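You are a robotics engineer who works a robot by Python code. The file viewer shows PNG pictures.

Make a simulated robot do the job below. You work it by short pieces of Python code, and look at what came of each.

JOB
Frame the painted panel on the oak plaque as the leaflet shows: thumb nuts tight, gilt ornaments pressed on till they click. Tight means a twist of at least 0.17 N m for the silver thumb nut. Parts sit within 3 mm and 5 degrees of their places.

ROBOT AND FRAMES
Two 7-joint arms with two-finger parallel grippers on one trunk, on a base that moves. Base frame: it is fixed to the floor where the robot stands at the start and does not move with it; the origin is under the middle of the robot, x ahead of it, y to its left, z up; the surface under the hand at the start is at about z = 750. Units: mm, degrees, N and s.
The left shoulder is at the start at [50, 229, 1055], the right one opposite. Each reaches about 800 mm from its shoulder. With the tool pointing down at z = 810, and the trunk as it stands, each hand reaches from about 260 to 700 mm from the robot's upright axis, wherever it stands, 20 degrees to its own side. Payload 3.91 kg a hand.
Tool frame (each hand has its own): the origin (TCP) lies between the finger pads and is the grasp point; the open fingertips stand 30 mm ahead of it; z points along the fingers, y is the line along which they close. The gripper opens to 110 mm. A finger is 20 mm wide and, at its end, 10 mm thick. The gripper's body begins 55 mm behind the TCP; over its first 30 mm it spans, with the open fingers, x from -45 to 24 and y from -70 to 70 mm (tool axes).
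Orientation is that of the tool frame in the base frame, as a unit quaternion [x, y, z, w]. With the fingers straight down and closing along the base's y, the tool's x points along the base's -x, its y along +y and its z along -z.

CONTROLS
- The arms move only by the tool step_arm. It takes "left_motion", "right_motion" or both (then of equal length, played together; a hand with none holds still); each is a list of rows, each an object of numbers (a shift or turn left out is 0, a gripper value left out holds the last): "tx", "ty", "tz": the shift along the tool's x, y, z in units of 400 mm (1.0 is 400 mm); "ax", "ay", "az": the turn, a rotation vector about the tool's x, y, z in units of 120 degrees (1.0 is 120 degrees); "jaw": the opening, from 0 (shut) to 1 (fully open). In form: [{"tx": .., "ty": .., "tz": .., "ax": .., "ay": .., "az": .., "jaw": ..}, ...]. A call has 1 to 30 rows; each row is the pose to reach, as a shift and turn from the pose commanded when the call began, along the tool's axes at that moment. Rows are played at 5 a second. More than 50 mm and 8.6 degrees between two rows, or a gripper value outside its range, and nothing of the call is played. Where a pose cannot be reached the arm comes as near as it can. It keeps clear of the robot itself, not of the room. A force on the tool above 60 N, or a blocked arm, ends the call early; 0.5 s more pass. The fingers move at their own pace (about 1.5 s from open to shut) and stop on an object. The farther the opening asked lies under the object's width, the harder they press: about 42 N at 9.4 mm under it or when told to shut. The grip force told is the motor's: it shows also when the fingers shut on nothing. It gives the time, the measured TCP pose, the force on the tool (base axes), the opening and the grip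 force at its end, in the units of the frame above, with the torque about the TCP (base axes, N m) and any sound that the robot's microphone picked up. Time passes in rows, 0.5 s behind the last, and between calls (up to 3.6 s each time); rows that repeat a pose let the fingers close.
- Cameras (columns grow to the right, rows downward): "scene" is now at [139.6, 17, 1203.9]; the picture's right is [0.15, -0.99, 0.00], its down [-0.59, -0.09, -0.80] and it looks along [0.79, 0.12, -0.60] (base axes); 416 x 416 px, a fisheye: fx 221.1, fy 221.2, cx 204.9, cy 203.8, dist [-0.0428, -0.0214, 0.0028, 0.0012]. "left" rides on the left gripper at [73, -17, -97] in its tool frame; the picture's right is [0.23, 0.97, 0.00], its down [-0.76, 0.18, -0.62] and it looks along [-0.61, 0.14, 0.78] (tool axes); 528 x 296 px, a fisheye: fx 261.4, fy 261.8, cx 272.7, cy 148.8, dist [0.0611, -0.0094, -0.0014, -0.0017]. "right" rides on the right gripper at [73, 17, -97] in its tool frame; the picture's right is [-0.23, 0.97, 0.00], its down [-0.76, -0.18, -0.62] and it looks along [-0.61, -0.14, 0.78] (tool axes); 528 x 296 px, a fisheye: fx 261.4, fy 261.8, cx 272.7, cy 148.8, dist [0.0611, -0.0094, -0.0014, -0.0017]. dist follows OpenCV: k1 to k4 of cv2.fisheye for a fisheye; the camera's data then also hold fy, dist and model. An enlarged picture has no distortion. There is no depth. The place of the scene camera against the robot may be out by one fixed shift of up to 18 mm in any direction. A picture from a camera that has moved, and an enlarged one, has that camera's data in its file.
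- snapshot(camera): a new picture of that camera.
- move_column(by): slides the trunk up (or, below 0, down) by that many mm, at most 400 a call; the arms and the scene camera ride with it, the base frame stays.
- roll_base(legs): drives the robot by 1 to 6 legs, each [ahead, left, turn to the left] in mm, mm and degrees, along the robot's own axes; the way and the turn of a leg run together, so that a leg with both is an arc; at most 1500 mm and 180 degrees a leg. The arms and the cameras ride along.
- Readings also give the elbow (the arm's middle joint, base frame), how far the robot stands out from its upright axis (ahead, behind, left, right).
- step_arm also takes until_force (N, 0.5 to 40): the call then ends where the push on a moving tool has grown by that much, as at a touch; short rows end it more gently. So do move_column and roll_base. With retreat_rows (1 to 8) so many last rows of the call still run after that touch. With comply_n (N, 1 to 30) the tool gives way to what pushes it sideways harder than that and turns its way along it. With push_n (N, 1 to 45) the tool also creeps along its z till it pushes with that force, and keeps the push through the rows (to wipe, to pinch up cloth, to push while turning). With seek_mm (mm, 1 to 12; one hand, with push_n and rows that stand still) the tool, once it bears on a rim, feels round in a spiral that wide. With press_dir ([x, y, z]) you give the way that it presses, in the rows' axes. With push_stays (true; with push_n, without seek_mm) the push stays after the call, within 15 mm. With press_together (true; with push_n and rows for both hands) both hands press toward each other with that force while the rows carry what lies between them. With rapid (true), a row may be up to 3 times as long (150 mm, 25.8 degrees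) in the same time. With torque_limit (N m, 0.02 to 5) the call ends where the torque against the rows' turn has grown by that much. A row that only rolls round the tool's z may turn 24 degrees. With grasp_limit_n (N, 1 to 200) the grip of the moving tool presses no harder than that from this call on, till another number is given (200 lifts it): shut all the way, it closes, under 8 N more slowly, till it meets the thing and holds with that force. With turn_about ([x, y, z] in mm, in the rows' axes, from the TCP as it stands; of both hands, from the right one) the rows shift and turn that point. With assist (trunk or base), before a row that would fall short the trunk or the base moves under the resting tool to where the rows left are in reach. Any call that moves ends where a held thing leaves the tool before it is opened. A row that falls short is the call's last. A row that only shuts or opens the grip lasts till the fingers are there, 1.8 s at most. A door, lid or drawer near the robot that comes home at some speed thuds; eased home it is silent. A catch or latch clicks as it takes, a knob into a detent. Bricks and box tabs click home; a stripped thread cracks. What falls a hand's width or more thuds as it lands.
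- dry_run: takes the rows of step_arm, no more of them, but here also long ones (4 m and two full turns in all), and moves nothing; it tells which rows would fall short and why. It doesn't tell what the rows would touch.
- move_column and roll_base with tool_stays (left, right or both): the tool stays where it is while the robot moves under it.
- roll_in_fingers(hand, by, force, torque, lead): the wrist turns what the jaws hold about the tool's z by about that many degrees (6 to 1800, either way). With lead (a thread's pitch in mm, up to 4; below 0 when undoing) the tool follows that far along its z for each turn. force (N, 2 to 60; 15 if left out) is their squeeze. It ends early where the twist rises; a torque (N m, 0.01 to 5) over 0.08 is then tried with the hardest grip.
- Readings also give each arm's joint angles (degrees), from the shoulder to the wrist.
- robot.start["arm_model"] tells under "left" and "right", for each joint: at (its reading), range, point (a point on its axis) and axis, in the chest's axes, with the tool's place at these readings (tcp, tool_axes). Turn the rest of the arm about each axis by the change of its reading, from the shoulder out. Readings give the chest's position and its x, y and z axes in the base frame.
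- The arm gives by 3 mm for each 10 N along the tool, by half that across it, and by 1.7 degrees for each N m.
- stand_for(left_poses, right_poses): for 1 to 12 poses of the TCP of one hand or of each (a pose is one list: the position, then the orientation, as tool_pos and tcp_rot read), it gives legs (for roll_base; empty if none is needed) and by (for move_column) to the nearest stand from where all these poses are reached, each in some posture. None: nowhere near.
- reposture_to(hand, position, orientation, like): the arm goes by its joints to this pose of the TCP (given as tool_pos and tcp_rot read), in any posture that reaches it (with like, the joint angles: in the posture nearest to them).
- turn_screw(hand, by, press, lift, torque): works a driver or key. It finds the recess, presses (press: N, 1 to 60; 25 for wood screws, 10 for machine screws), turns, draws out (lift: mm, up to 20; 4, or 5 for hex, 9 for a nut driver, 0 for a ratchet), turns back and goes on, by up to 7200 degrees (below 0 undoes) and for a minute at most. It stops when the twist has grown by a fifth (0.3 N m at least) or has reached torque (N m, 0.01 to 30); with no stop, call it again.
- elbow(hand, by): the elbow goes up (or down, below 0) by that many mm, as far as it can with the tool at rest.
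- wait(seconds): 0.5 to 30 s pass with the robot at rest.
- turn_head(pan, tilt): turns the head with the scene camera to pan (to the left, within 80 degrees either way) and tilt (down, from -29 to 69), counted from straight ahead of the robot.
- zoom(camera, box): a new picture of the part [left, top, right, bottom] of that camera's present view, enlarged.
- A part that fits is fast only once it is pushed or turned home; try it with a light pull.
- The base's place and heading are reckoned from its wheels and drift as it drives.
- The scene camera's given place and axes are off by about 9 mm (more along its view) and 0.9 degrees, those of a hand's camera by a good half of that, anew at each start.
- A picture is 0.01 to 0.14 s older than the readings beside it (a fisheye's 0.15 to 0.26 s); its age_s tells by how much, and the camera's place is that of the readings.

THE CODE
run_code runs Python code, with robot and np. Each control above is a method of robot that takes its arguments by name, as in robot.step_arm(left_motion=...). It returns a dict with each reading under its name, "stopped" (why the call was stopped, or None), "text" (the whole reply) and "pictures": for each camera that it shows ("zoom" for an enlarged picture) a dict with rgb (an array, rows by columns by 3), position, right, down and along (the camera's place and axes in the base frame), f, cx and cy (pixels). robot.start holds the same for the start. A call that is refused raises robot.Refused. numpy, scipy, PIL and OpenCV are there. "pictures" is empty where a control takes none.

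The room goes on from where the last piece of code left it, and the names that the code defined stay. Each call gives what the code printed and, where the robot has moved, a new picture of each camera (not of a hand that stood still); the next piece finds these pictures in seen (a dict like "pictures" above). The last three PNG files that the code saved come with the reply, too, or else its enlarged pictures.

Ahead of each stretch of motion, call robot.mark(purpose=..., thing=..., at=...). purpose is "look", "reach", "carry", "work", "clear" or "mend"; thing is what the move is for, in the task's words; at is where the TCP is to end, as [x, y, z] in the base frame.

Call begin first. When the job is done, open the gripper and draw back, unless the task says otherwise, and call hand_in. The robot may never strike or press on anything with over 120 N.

Request:
begin()

```text
The code runs in /workdir/runs/start0.
time_s: 0.0
left_tool_pos: [379.5, 229.0, 1060.0]
left_tcp_rot: [0.0, 1.0, -0.002, -0.001]
left_force: [-0.2, -0.2, -0.3]
left_moment: [0.03, 0.03, 0.0]
left_gripper_width: 109.8
left_finger_force: 0.0
left_joint angles: [105.4, 52.4, -70.9, 110.1, 111.5, -115.2, 64.2]
left_elbow: [243.0, 462.5, 1118.7]
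right_tool_pos: [543.2, -159.2, 1041.0]
right_tcp_rot: [0.0, 1.0, -0.001, 0.0]
right_force: [0.5, 0.2, 0.5]
right_moment: [0.01, -0.01, 0.02]
right_gripper_width: 110.0
right_finger_force: 0.1
right_joint angles: [98.3, 24.0, -69.3, 67.7, 88.1, -115.2, 44.8]
right_elbow: [336.4, -337.1, 1105.3]
trunk travel left (down, up): [-275.0, 228.0]
robot x, y, heading: [-0.8, -3.1, -0.2]
stands out: [592.0, 295.0, 531.0, 410.0]
chest position: [-1.0, -0.2, 1054.4]
chest axes: [[1.0, 0.0, 0.0], [0.0, 1.0, 0.0], [0.0, 0.0, 1.0]]
head pan, tilt: [8.7, 36.8]
at 0 s; pictures: scene, right, left
```

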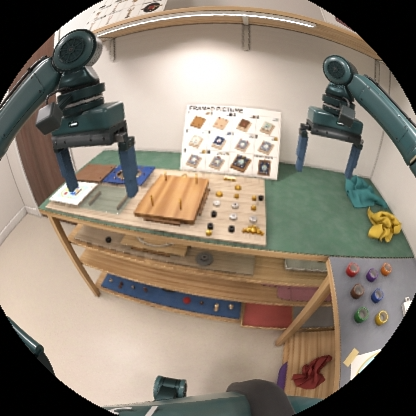

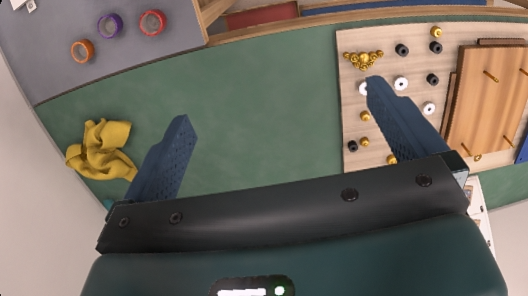

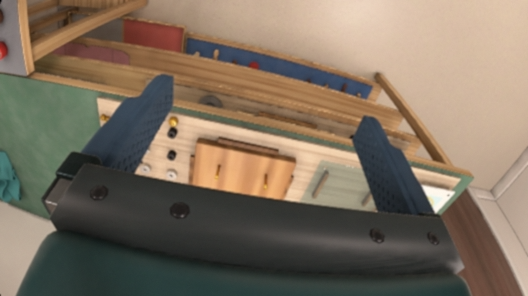

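```python
from PIL import Image
import cv2, json
print(robot.start.keys())
for k,v in robot.start['pictures'].items():
    print(k,{a:b for a,b in v.items() if a!='rgb'})
def save(p,name,scale=1):
    im=Image.fromarray(np.array(p['rgb'] if isinstance(p,dict) else p).astype(np.uint8))
    if scale!=1: im=im.resize((int(im.width*scale),int(im.height*scale)),Image.BICUBIC)
    im.save(name)
z1=robot.zoom(camera='scene',box=[175,95,285,185])
print(z1['text'])
z2=robot.zoom(camera='scene',box=[190,165,280,245])
z3=robot.zoom(camera='scene',box=[45,150,215,240])
for i,z in enumerate([z1,z2,z3]):
    p=z['pictures']['zoom'];print(p['rgb'].shape,{a:b for a,b in p.items() if a!='rgb'})
```

```text
dict_keys(['stopped', 'text', 'time_s', 'left_tool_pos', 'left_tcp_rot', 'left_force', 'left_moment', 'left_gripper_width', 'left_finger_force', 'left_joint angles', 'left_elbow', 'right_tool_pos', 'right_tcp_rot', 'right_force', 'right_moment', 'right_gripper_width', 'right_finger_force', 'right_joint angles', 'right_elbow', 'trunk travel left (down, up)', 'robot x, y, heading', 'stands out', 'chest position', 'chest axes', 'head pan, tilt', 'pictures', 'arm_model'])
scene {'position': array([ 139.6,   17. , 1203.9]), 'right': array([ 0.152 , -0.9884,  0.    ]), 'down': array([-0.5925, -0.0911, -0.8004]), 'along': array([ 0.7911,  0.1216, -0.5994]), 'f': 221.1, 'cx': 204.9, 'cy': 203.8, 'fy': 221.2, 'dist': array([-0.0428, -0.0214,  0.0028,  0.0012]), 'model': 'fisheye', 'age_s': 0.233}
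right {'position': array([ 471.3, -143.6, 1137. ]), 'right': array([ 2.269e-01,  9.740e-01, -4.000e-04]), 'down': array([ 0.7629, -0.1775,  0.6217]), 'along': array([ 0.6054, -0.1413, -0.7832]), 'f': 261.4, 'cx': 272.7, 'cy': 148.8, 'fy': 261.8, 'dist': array([ 0.0611, -0.0094, -0.0014, -0.0017]), 'model': 'fisheye', 'age_s': 0.238}
left {'position': array([ 305.4,  212.5, 1157.1]), 'right': array([-0.227 ,  0.9739, -0.0015]), 'down': array([0.7622, 0.1787, 0.6222]), 'along': array([ 0.6062,  0.1401, -0.7829]), 'f': 261.4, 'cx': 272.7, 'cy': 148.8, 'fy': 261.8, 'dist': array([ 0.0611, -0.0094, -0.0014, -0.0017]), 'model': 'fisheye', 'age_s': 0.219}
3.26 times; it has an f, cx and cy of its own
(416, 416, 3) {'position': array([ 139.6,   17. , 1203.9]), 'right': array([ 0.152 , -0.9884,  0.    ]), 'down': array([-0.5925, -0.0911, -0.8004]), 'along': array([ 0.7911,  0.1216, -0.5994]), 'f': 720.6, 'cx': 108.5, 'cy': 447.0, 'age_s': 0.233}
(416, 416, 3) {'position': array([ 139.6,   17. , 1203.9]), 'right': array([ 0.152 , -0.9884,  0.    ]), 'down': array([-0.5925, -0.0911, -0.8004]), 'along': array([ 0.7911,  0.1216, -0.5994]), 'f': 969.9, 'cx': 66.3, 'cy': 202.1, 'age_s': 0.233}
(416, 416, 3) {'position': array([ 139.6,   17. , 1203.9]), 'right': array([ 0.152 , -0.9884,  0.    ]), 'down': array([-0.5925, -0.0911, -0.8004]), 'along': array([ 0.7911,  0.1216, -0.5994]), 'f': 414.7, 'cx': 396.4, 'cy': 230.5, 'age_s': 0.233}
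at 0 s; pictures: 002_zoom.png, 003_zoom.png, 004_zoom.png
```

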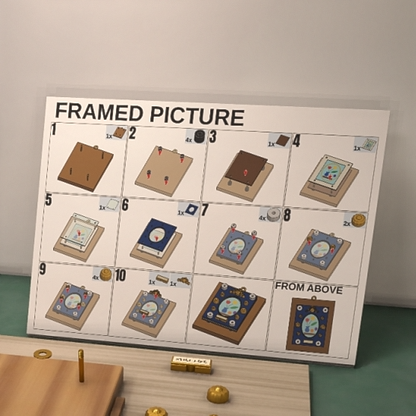

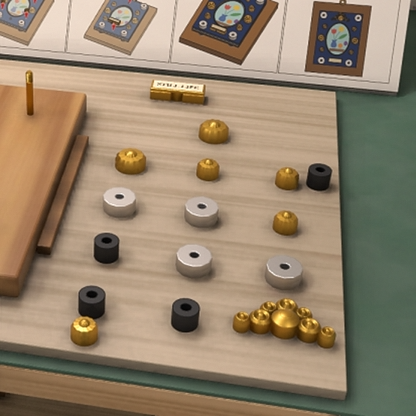

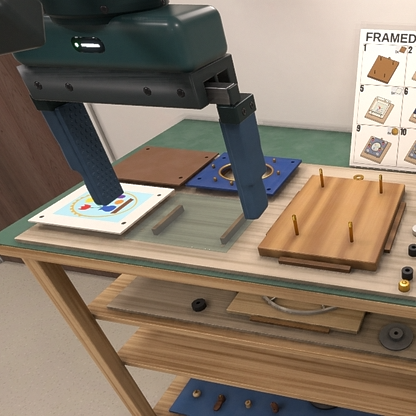

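```python
def zoom(cam,box,name=None,scale=2):
    z=robot.zoom(camera=cam,box=[float(b) for b in box]); p=z['pictures']['zoom']
    if name: save(p,name,scale)
    return p
# leaflet spans x 181..279, y 106..178
pa=zoom('scene',[183,105,238,160],'a.png',2.4)
pb=zoom('scene',[228,105,283,160],'b.png',2.4)
pc=zoom('scene',[180,135,235,190],'c.png',2.4)
```

```text
at 0 s; pictures: a.png, b.png, c.png
```

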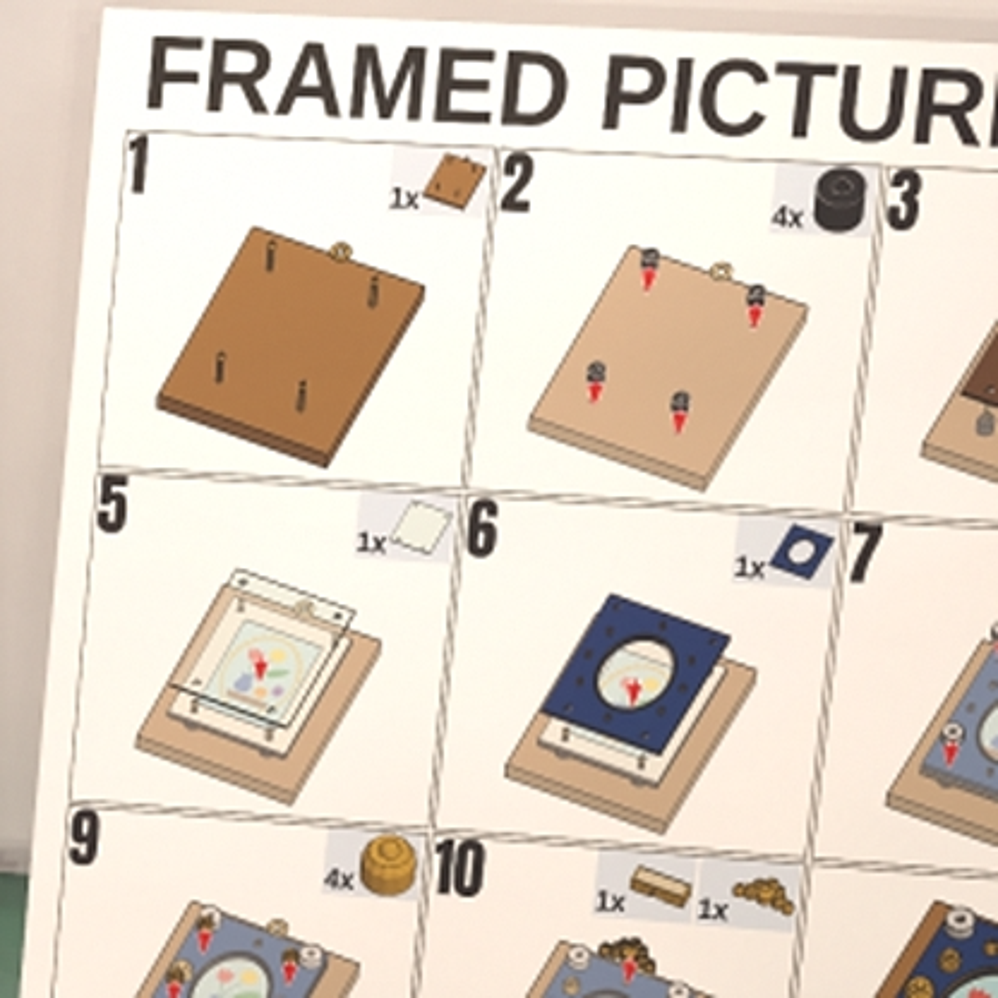

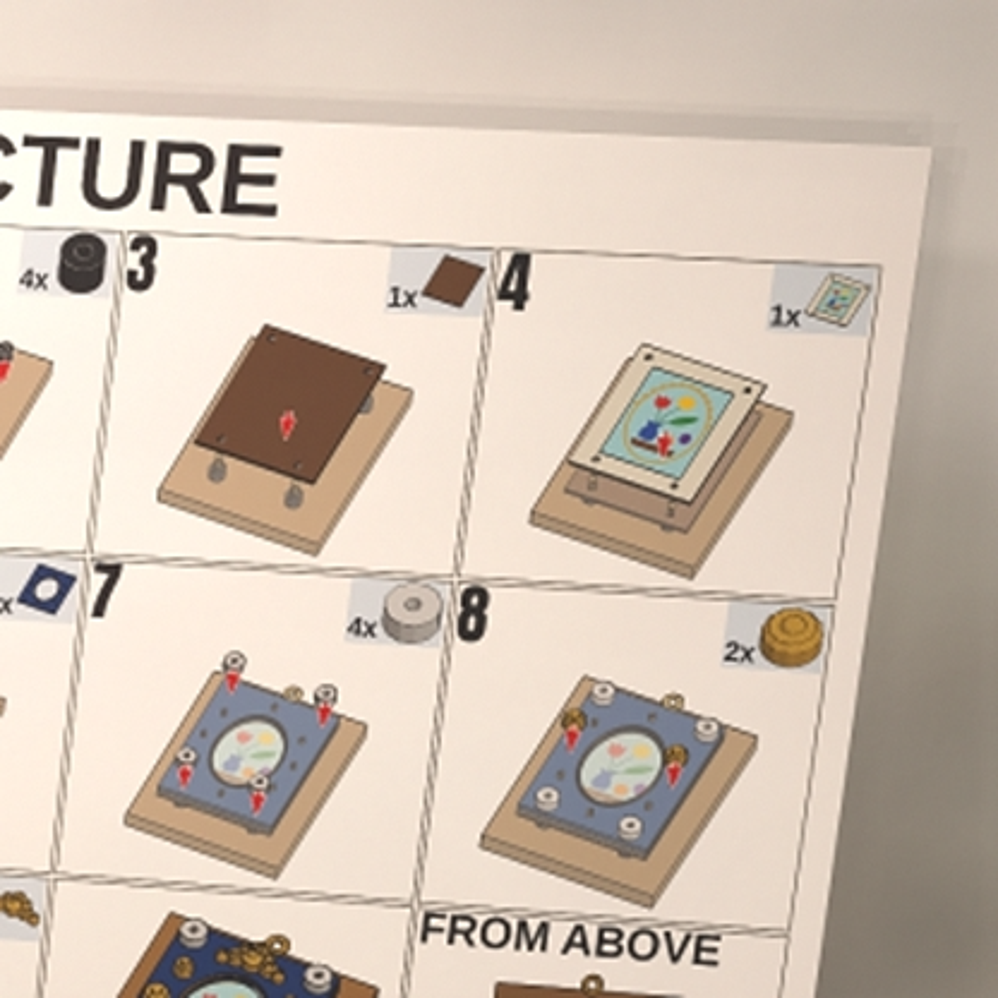

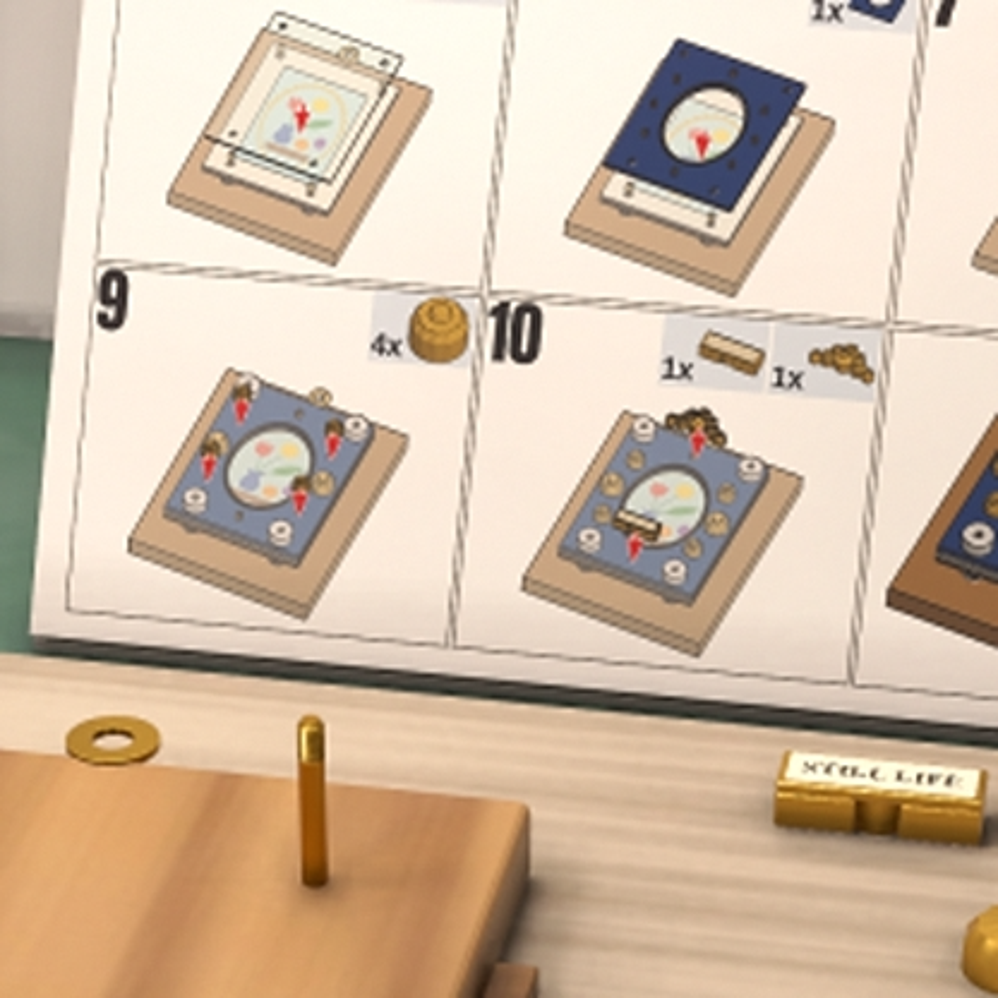

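```python
pa=zoom('scene',[226,148,278,182],'a.png',2.4)
pb=zoom('scene',[95,155,165,200],'b.png',2.4)
pc=zoom('scene',[45,165,115,215],'c.png',2.4)
```

```text
at 0 s; pictures: a.png, b.png, c.png
```

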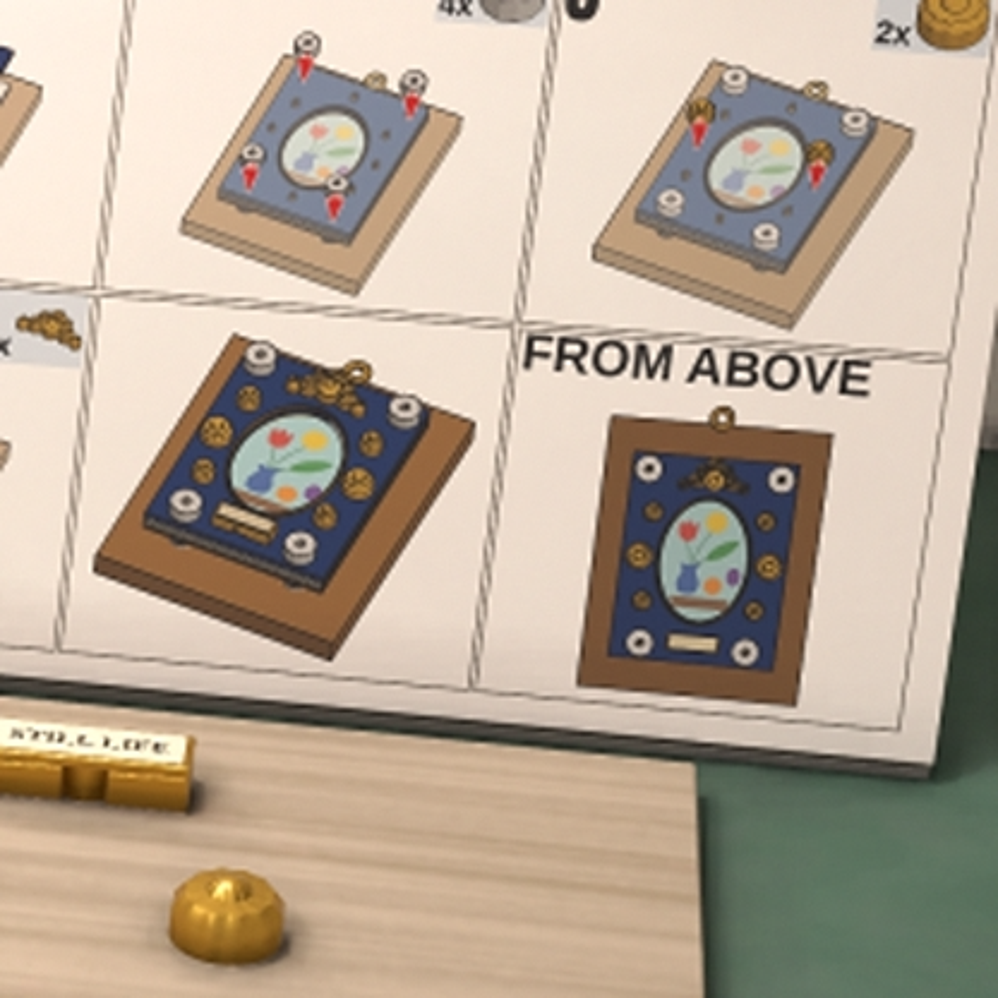

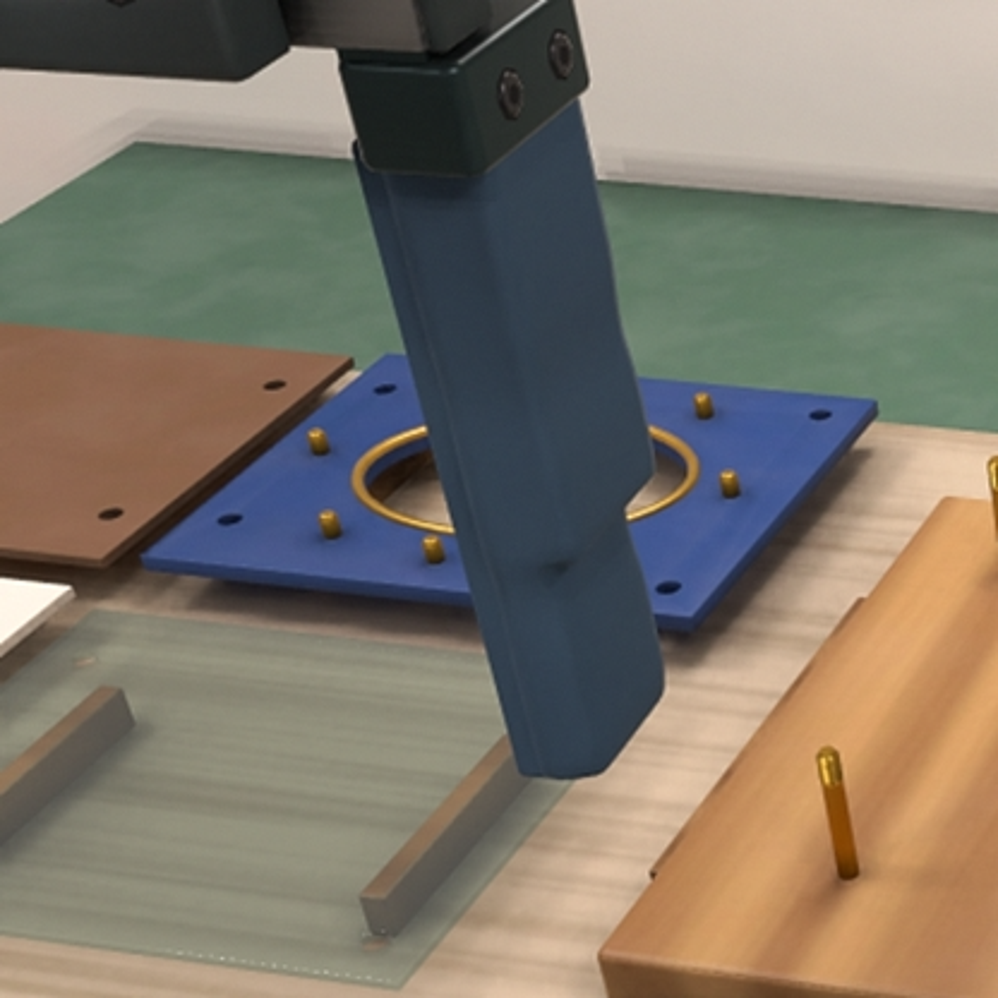

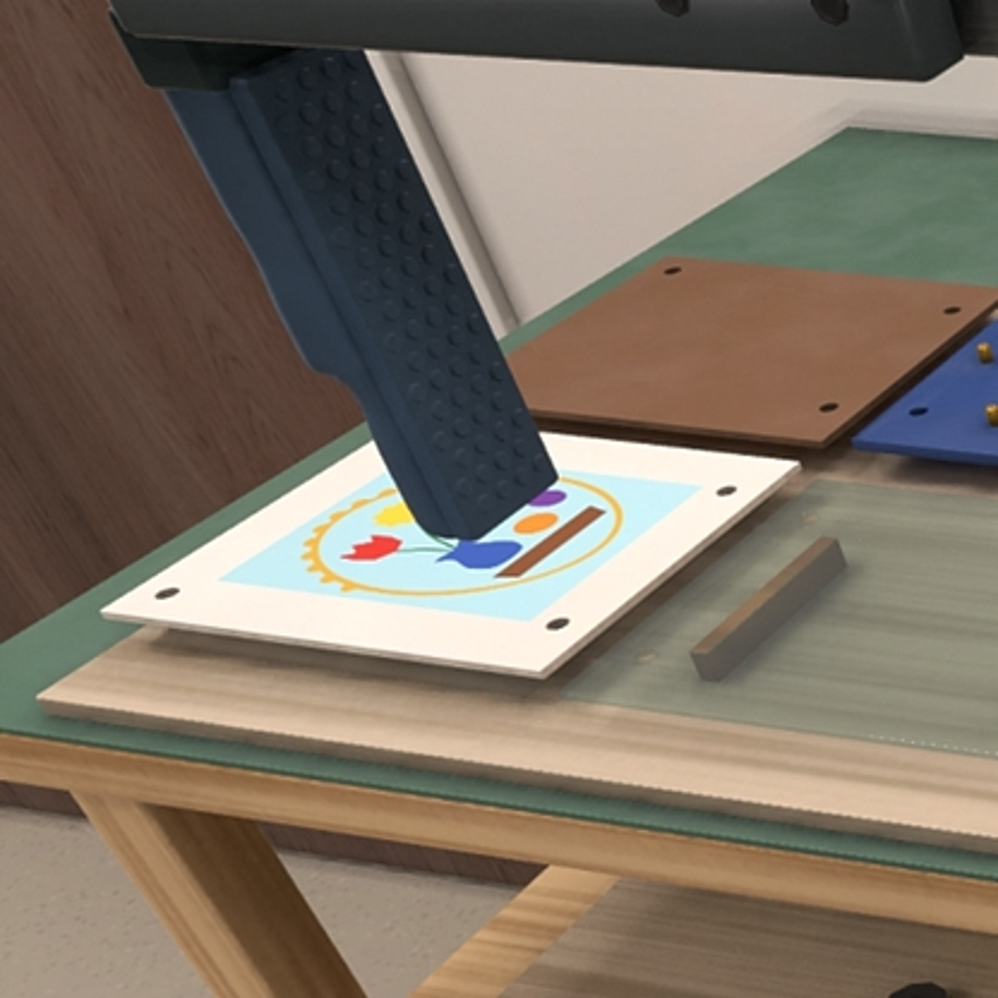

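```python
from scipy.spatial.transform import Rotation as Rot
from scipy.optimize import least_squares
def camR(p): return np.array([p['right'],p['down'],p['along']]).T
def proj(p,X):
    X=np.atleast_2d(np.array(X,float)); c=(X-p['position'])@camR(p)
    fy=p.get('fy',p['f'])
    if p.get('model')=='fisheye':
        r=np.hypot(c[:,0],c[:,1]); th=np.arctan2(r,c[:,2]); k=p['dist']
        td=th*(1+k[0]*th**2+k[1]*th**4+k[2]*th**6+k[3]*th**8); s=td/np.maximum(r,1e-9)
        return np.stack([p['cx']+p['f']*c[:,0]*s,p['cy']+fy*c[:,1]*s],1)
    return np.stack([p['cx']+p['f']*c[:,0]/c[:,2],p['cy']+fy*c[:,1]/c[:,2]],1)
def ray(p,u,v):
    fy=p.get('fy',p['f']); x=(u-p['cx'])/p['f']; y=(v-p['cy'])/fy
    if p.get('model')=='fisheye':
        td=np.hypot(x,y); k=p['dist']; th=td
        for _ in range(30): th=td/(1+k[0]*th**2+k[1]*th**4+k[2]*th**6+k[3]*th**8)
        d=np.array([x/max(td,1e-9)*np.sin(th),y/max(td,1e-9)*np.sin(th),np.cos(th)])
    else:
        d=np.array([x,y,1.]); d/=np.linalg.norm(d)
    return camR(p)@d
def onz(p,u,v,z):
    d=ray(p,u,v); return p['position']+d*(z-p['position'][2])/d[2]
def tri(obs):
    A=np.zeros((3,3));b=np.zeros(3)
    for p,u,v in obs:
        d=ray(p,u,v);M=np.eye(3)-np.outer(d,d);A+=M;b+=M@p['position']
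    X=np.linalg.solve(A,b)
    return X,[float(np.linalg.norm(np.cross(X-p['position'],ray(p,u,v)))) for p,u,v in obs]
def ortho(p,z,xr,yr,res=0.5,grid=50,name=None):
    # picture: up=+x, left=+y
    xs=np.arange(xr[1],xr[0],-res); ys=np.arange(yr[1],yr[0],-res)
    Y,X=np.meshgrid(ys,xs); P=np.stack([X.ravel(),Y.ravel(),np.full(X.size,z)],1)
    uv=proj(p,P).astype(np.float32)
    im=cv2.remap(np.ascontiguousarray(p['rgb']).astype(np.uint8),uv[:,0].reshape(X.shape),uv[:,1].reshape(X.shape),cv2.INTER_CUBIC)
    if grid:
        im=im.copy()
        for x in np.arange(np.ceil(xr[0]/grid)*grid,xr[1],grid):
            r=int(round((xr[1]-x)/res)); cv2.line(im,(0,r),(8,r),(255,0,0),1); cv2.putText(im,str(int(x)),(10,r+4),0,0.4,(255,0,0),1)
            for y in np.arange(np.ceil(yr[0]/grid)*grid,yr[1],grid):
                c=int(round((yr[1]-y)/res)); cv2.drawMarker(im,(c,r),(255,0,0),cv2.MARKER_CROSS,5,1)
        for y in np.arange(np.ceil(yr[0]/grid)*grid,yr[1],grid):
            c=int(round((yr[1]-y)/res)); cv2.putText(im,str(int(y)),(c-12,12),0,0.4,(255,0,0),1)
    if name: Image.fromarray(im).save(name)
    return im
np.set_printoptions(precision=2,suppress=True,linewidth=160)
S0=robot.start['pictures']
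pL=zoom('scene',[40,150,160,235]); pM=zoom('scene',[125,160,225,240]); pR=zoom('scene',[190,165,280,245])
ortho(pL,770,(450,900),(250,800),0.6,name='a.png')
ortho(pM,780,(450,900),(50,400),0.5,name='b.png')
ortho(pR,765,(450,900),(-150,200),0.5,name='c.png')
print(robot.start['arm_model'])
```

```text
{'left': {'at': [105.44, 52.38, -70.92, 110.12, 111.49, -115.17, 64.24], 'range': [[-66.0, 170.0], [-23.0, 147.0], [-147.0, 147.0], [2.0, 144.0], [-164.0, 164.0], [-115.0, 115.0], [-172.0, 172.0]], 'point': [[50.0, 164.6, 0.0], [50.0, 229.0, 0.0], [104.7, 302.7, 15.1], [245.1, 463.0, 60.7], [298.3, 395.8, 108.2], [378.5, 229.7, 195.4], [378.5, 229.5, 140.4]], 'axis': [[0.0, -1.0, 0.0], [-0.2662, 0.0, 0.9639], [-0.5884, -0.7921, -0.1625], [0.5012, -0.1996, -0.842], [-0.3934, 0.8141, -0.4271], [-0.9008, -0.4343, 0.0019], [0.0008, 0.0027, 1.0]], 'slides': [False, False, False, False, False, False, False], 'tcp': [378.4, 229.2, 5.4], 'tool_axes': [[-1.0, 0.0003, 0.0008], [0.0003, 1.0, -0.0027], [-0.0008, -0.0027, -1.0]]}, 'right': {'at': [98.32, 23.98, -69.29, 67.73, 88.06, -115.16, 44.8], 'range': [[-66.0, 170.0], [-23.0, 147.0], [-147.0, 147.0], [2.0, 144.0], [-164.0, 164.0], [-115.0, 115.0], [-172.0, 172.0]], 'point': [[50.0, -164.6, 0.0], [50.0, -229.0, 0.0], [134.1, -266.8, 12.3], [336.8, -337.9, 49.1], [412.8, -290.7, 89.3], [544.0, -160.8, 175.9], [544.0, -160.8, 120.9]], 'axis': [[0.0, -1.0, 0.0], [0.1447, 0.0, -0.9895], [0.9041, -0.4064, 0.1322], [-0.2776, -0.3232, 0.9047], [0.6433, 0.6369, 0.4249], [0.7038, -0.7104, -0.0005], [-0.0006, 0.0001, -1.0]], 'slides': [False, False, False, False, False, False, False], 'tcp': [543.9, -160.8, -14.1], 'tool_axes': [[-1.0, 0.0013, 0.0006], [0.0013, 1.0, 0.0001], [-0.0006, 0.0001, -1.0]]}}
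at 0 s; pictures: a.png, b.png, c.png
```

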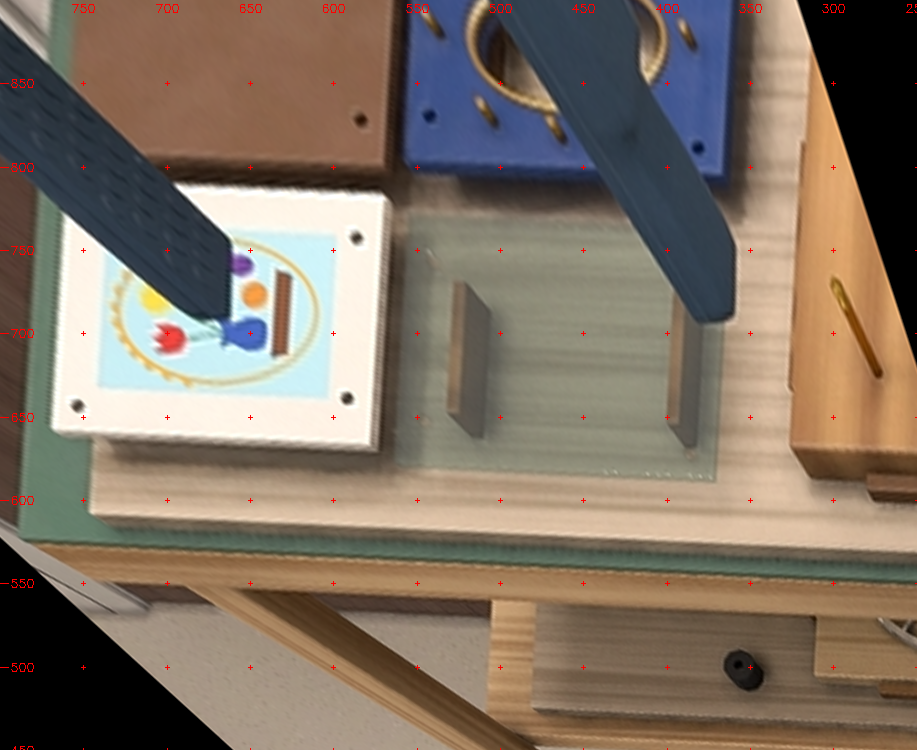

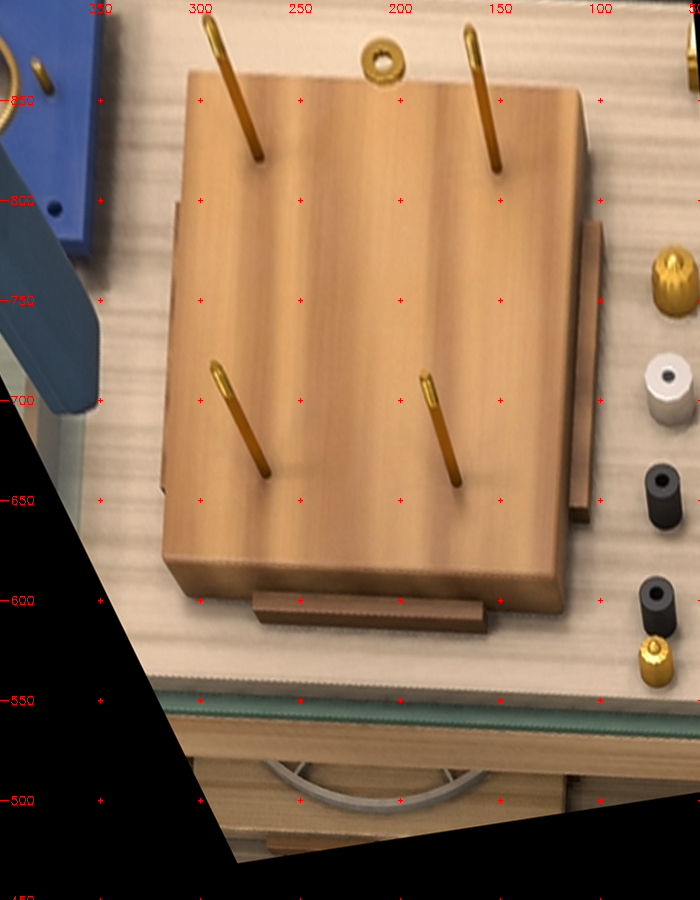

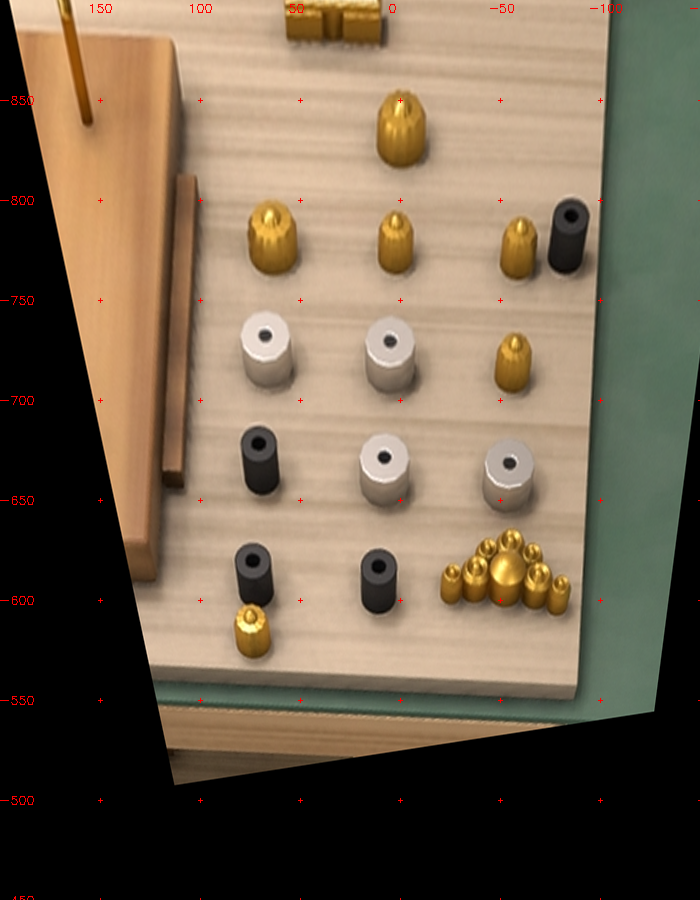

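```python
r1=zoom('right',[330,10,450,130],'a.png',2.4)
r2=zoom('right',[420,20,528,170],'b.png',2.4)
l1=zoom('left',[290,120,460,240],'c.png',2.4)
for p in (r1,r2,l1): print(p['rgb'].shape,p['f'])
```

```text
(528, 528, 3) 825.6
(528, 528, 3) 584.2
(528, 528, 3) 653.1
at 0 s; pictures: a.png, b.png, c.png
```

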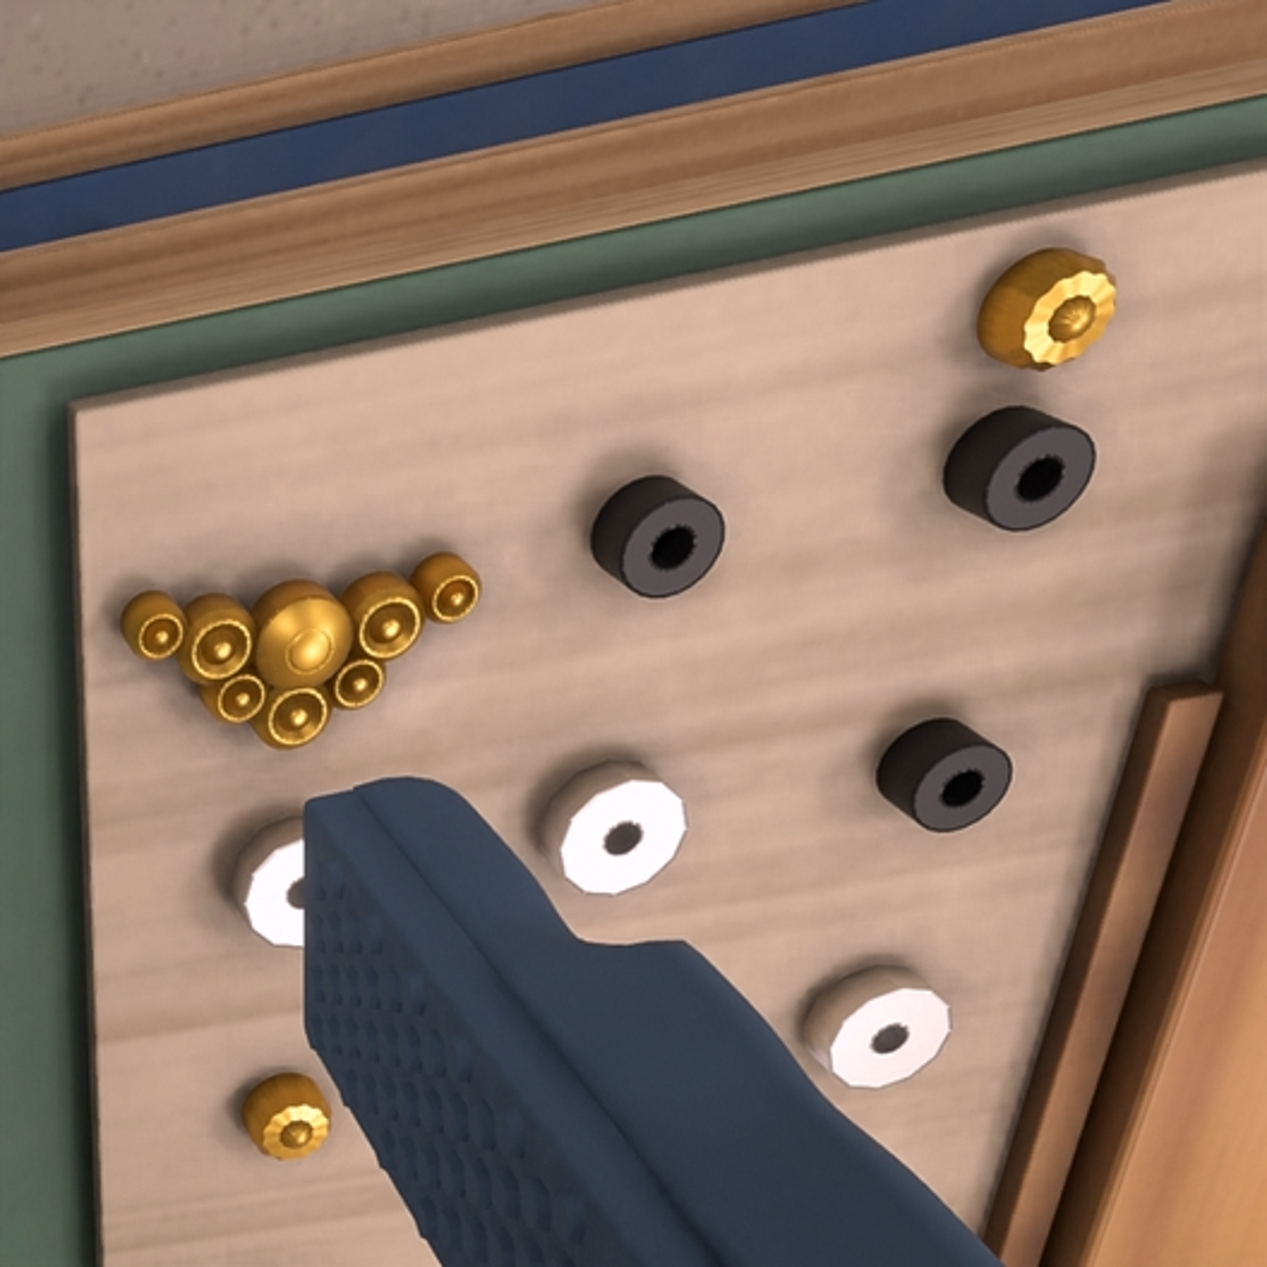

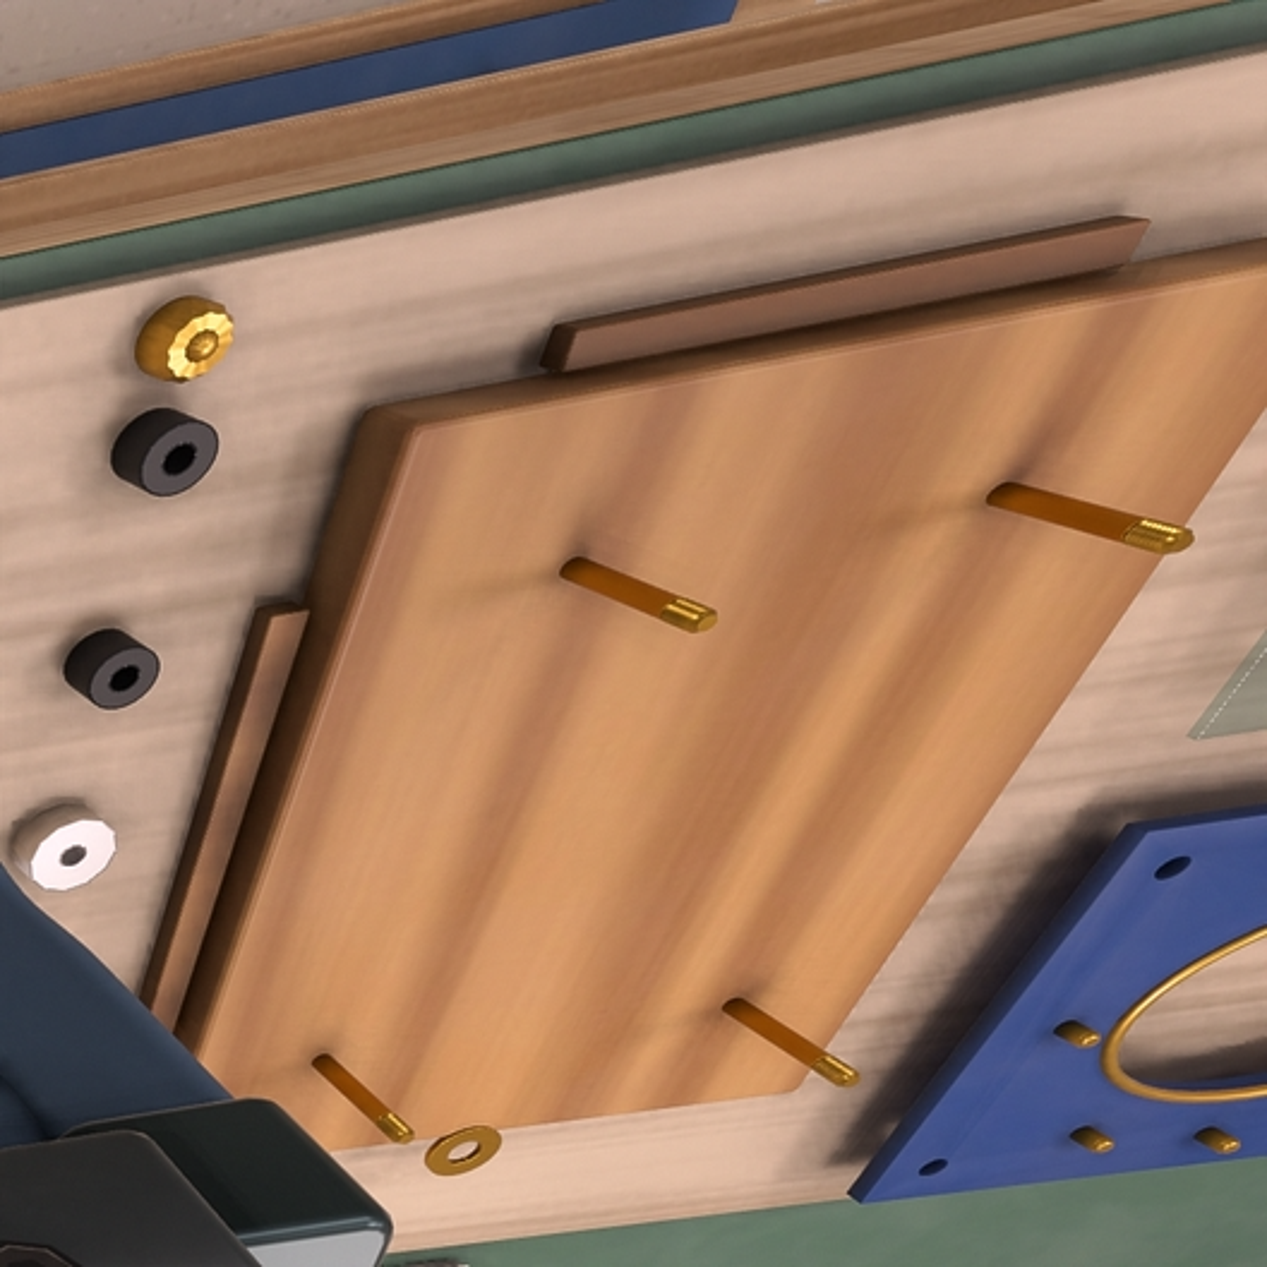

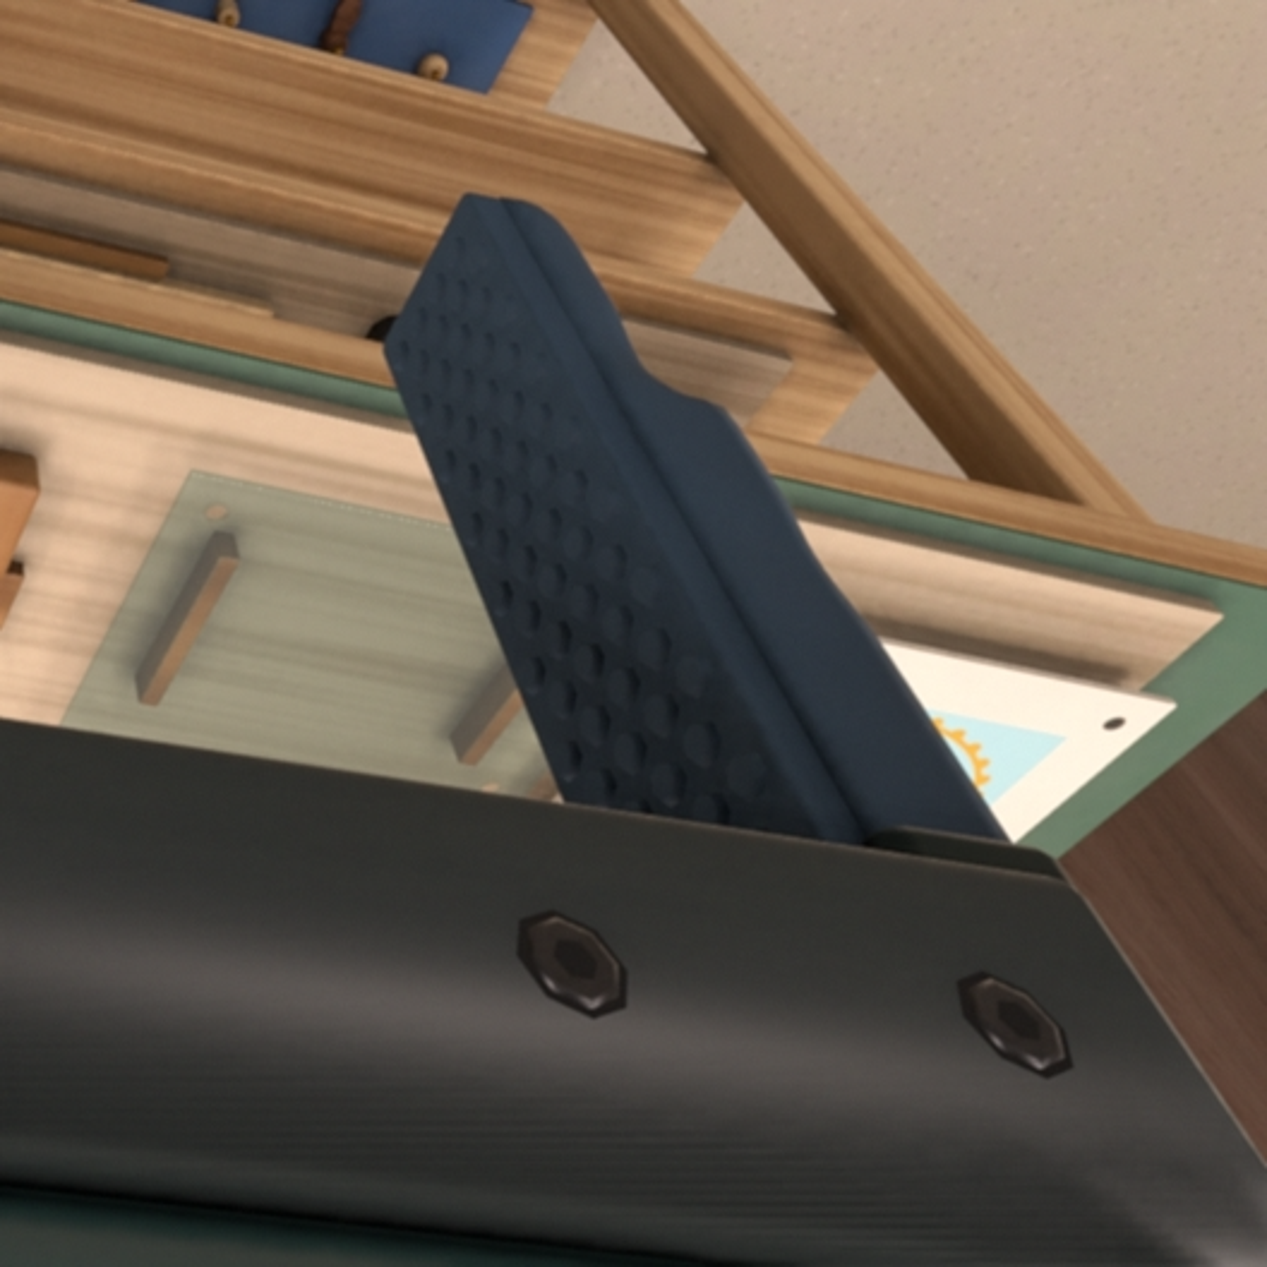

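```python
s1=zoom('scene',[130,165,215,230],'a.png',2.4)
s2=zoom('scene',[200,172,272,242],'b.png',2.4)
s3=zoom('scene',[80,175,150,225],'c.png',2.4)
```

```text
at 0 s; pictures: a.png, b.png, c.png
```

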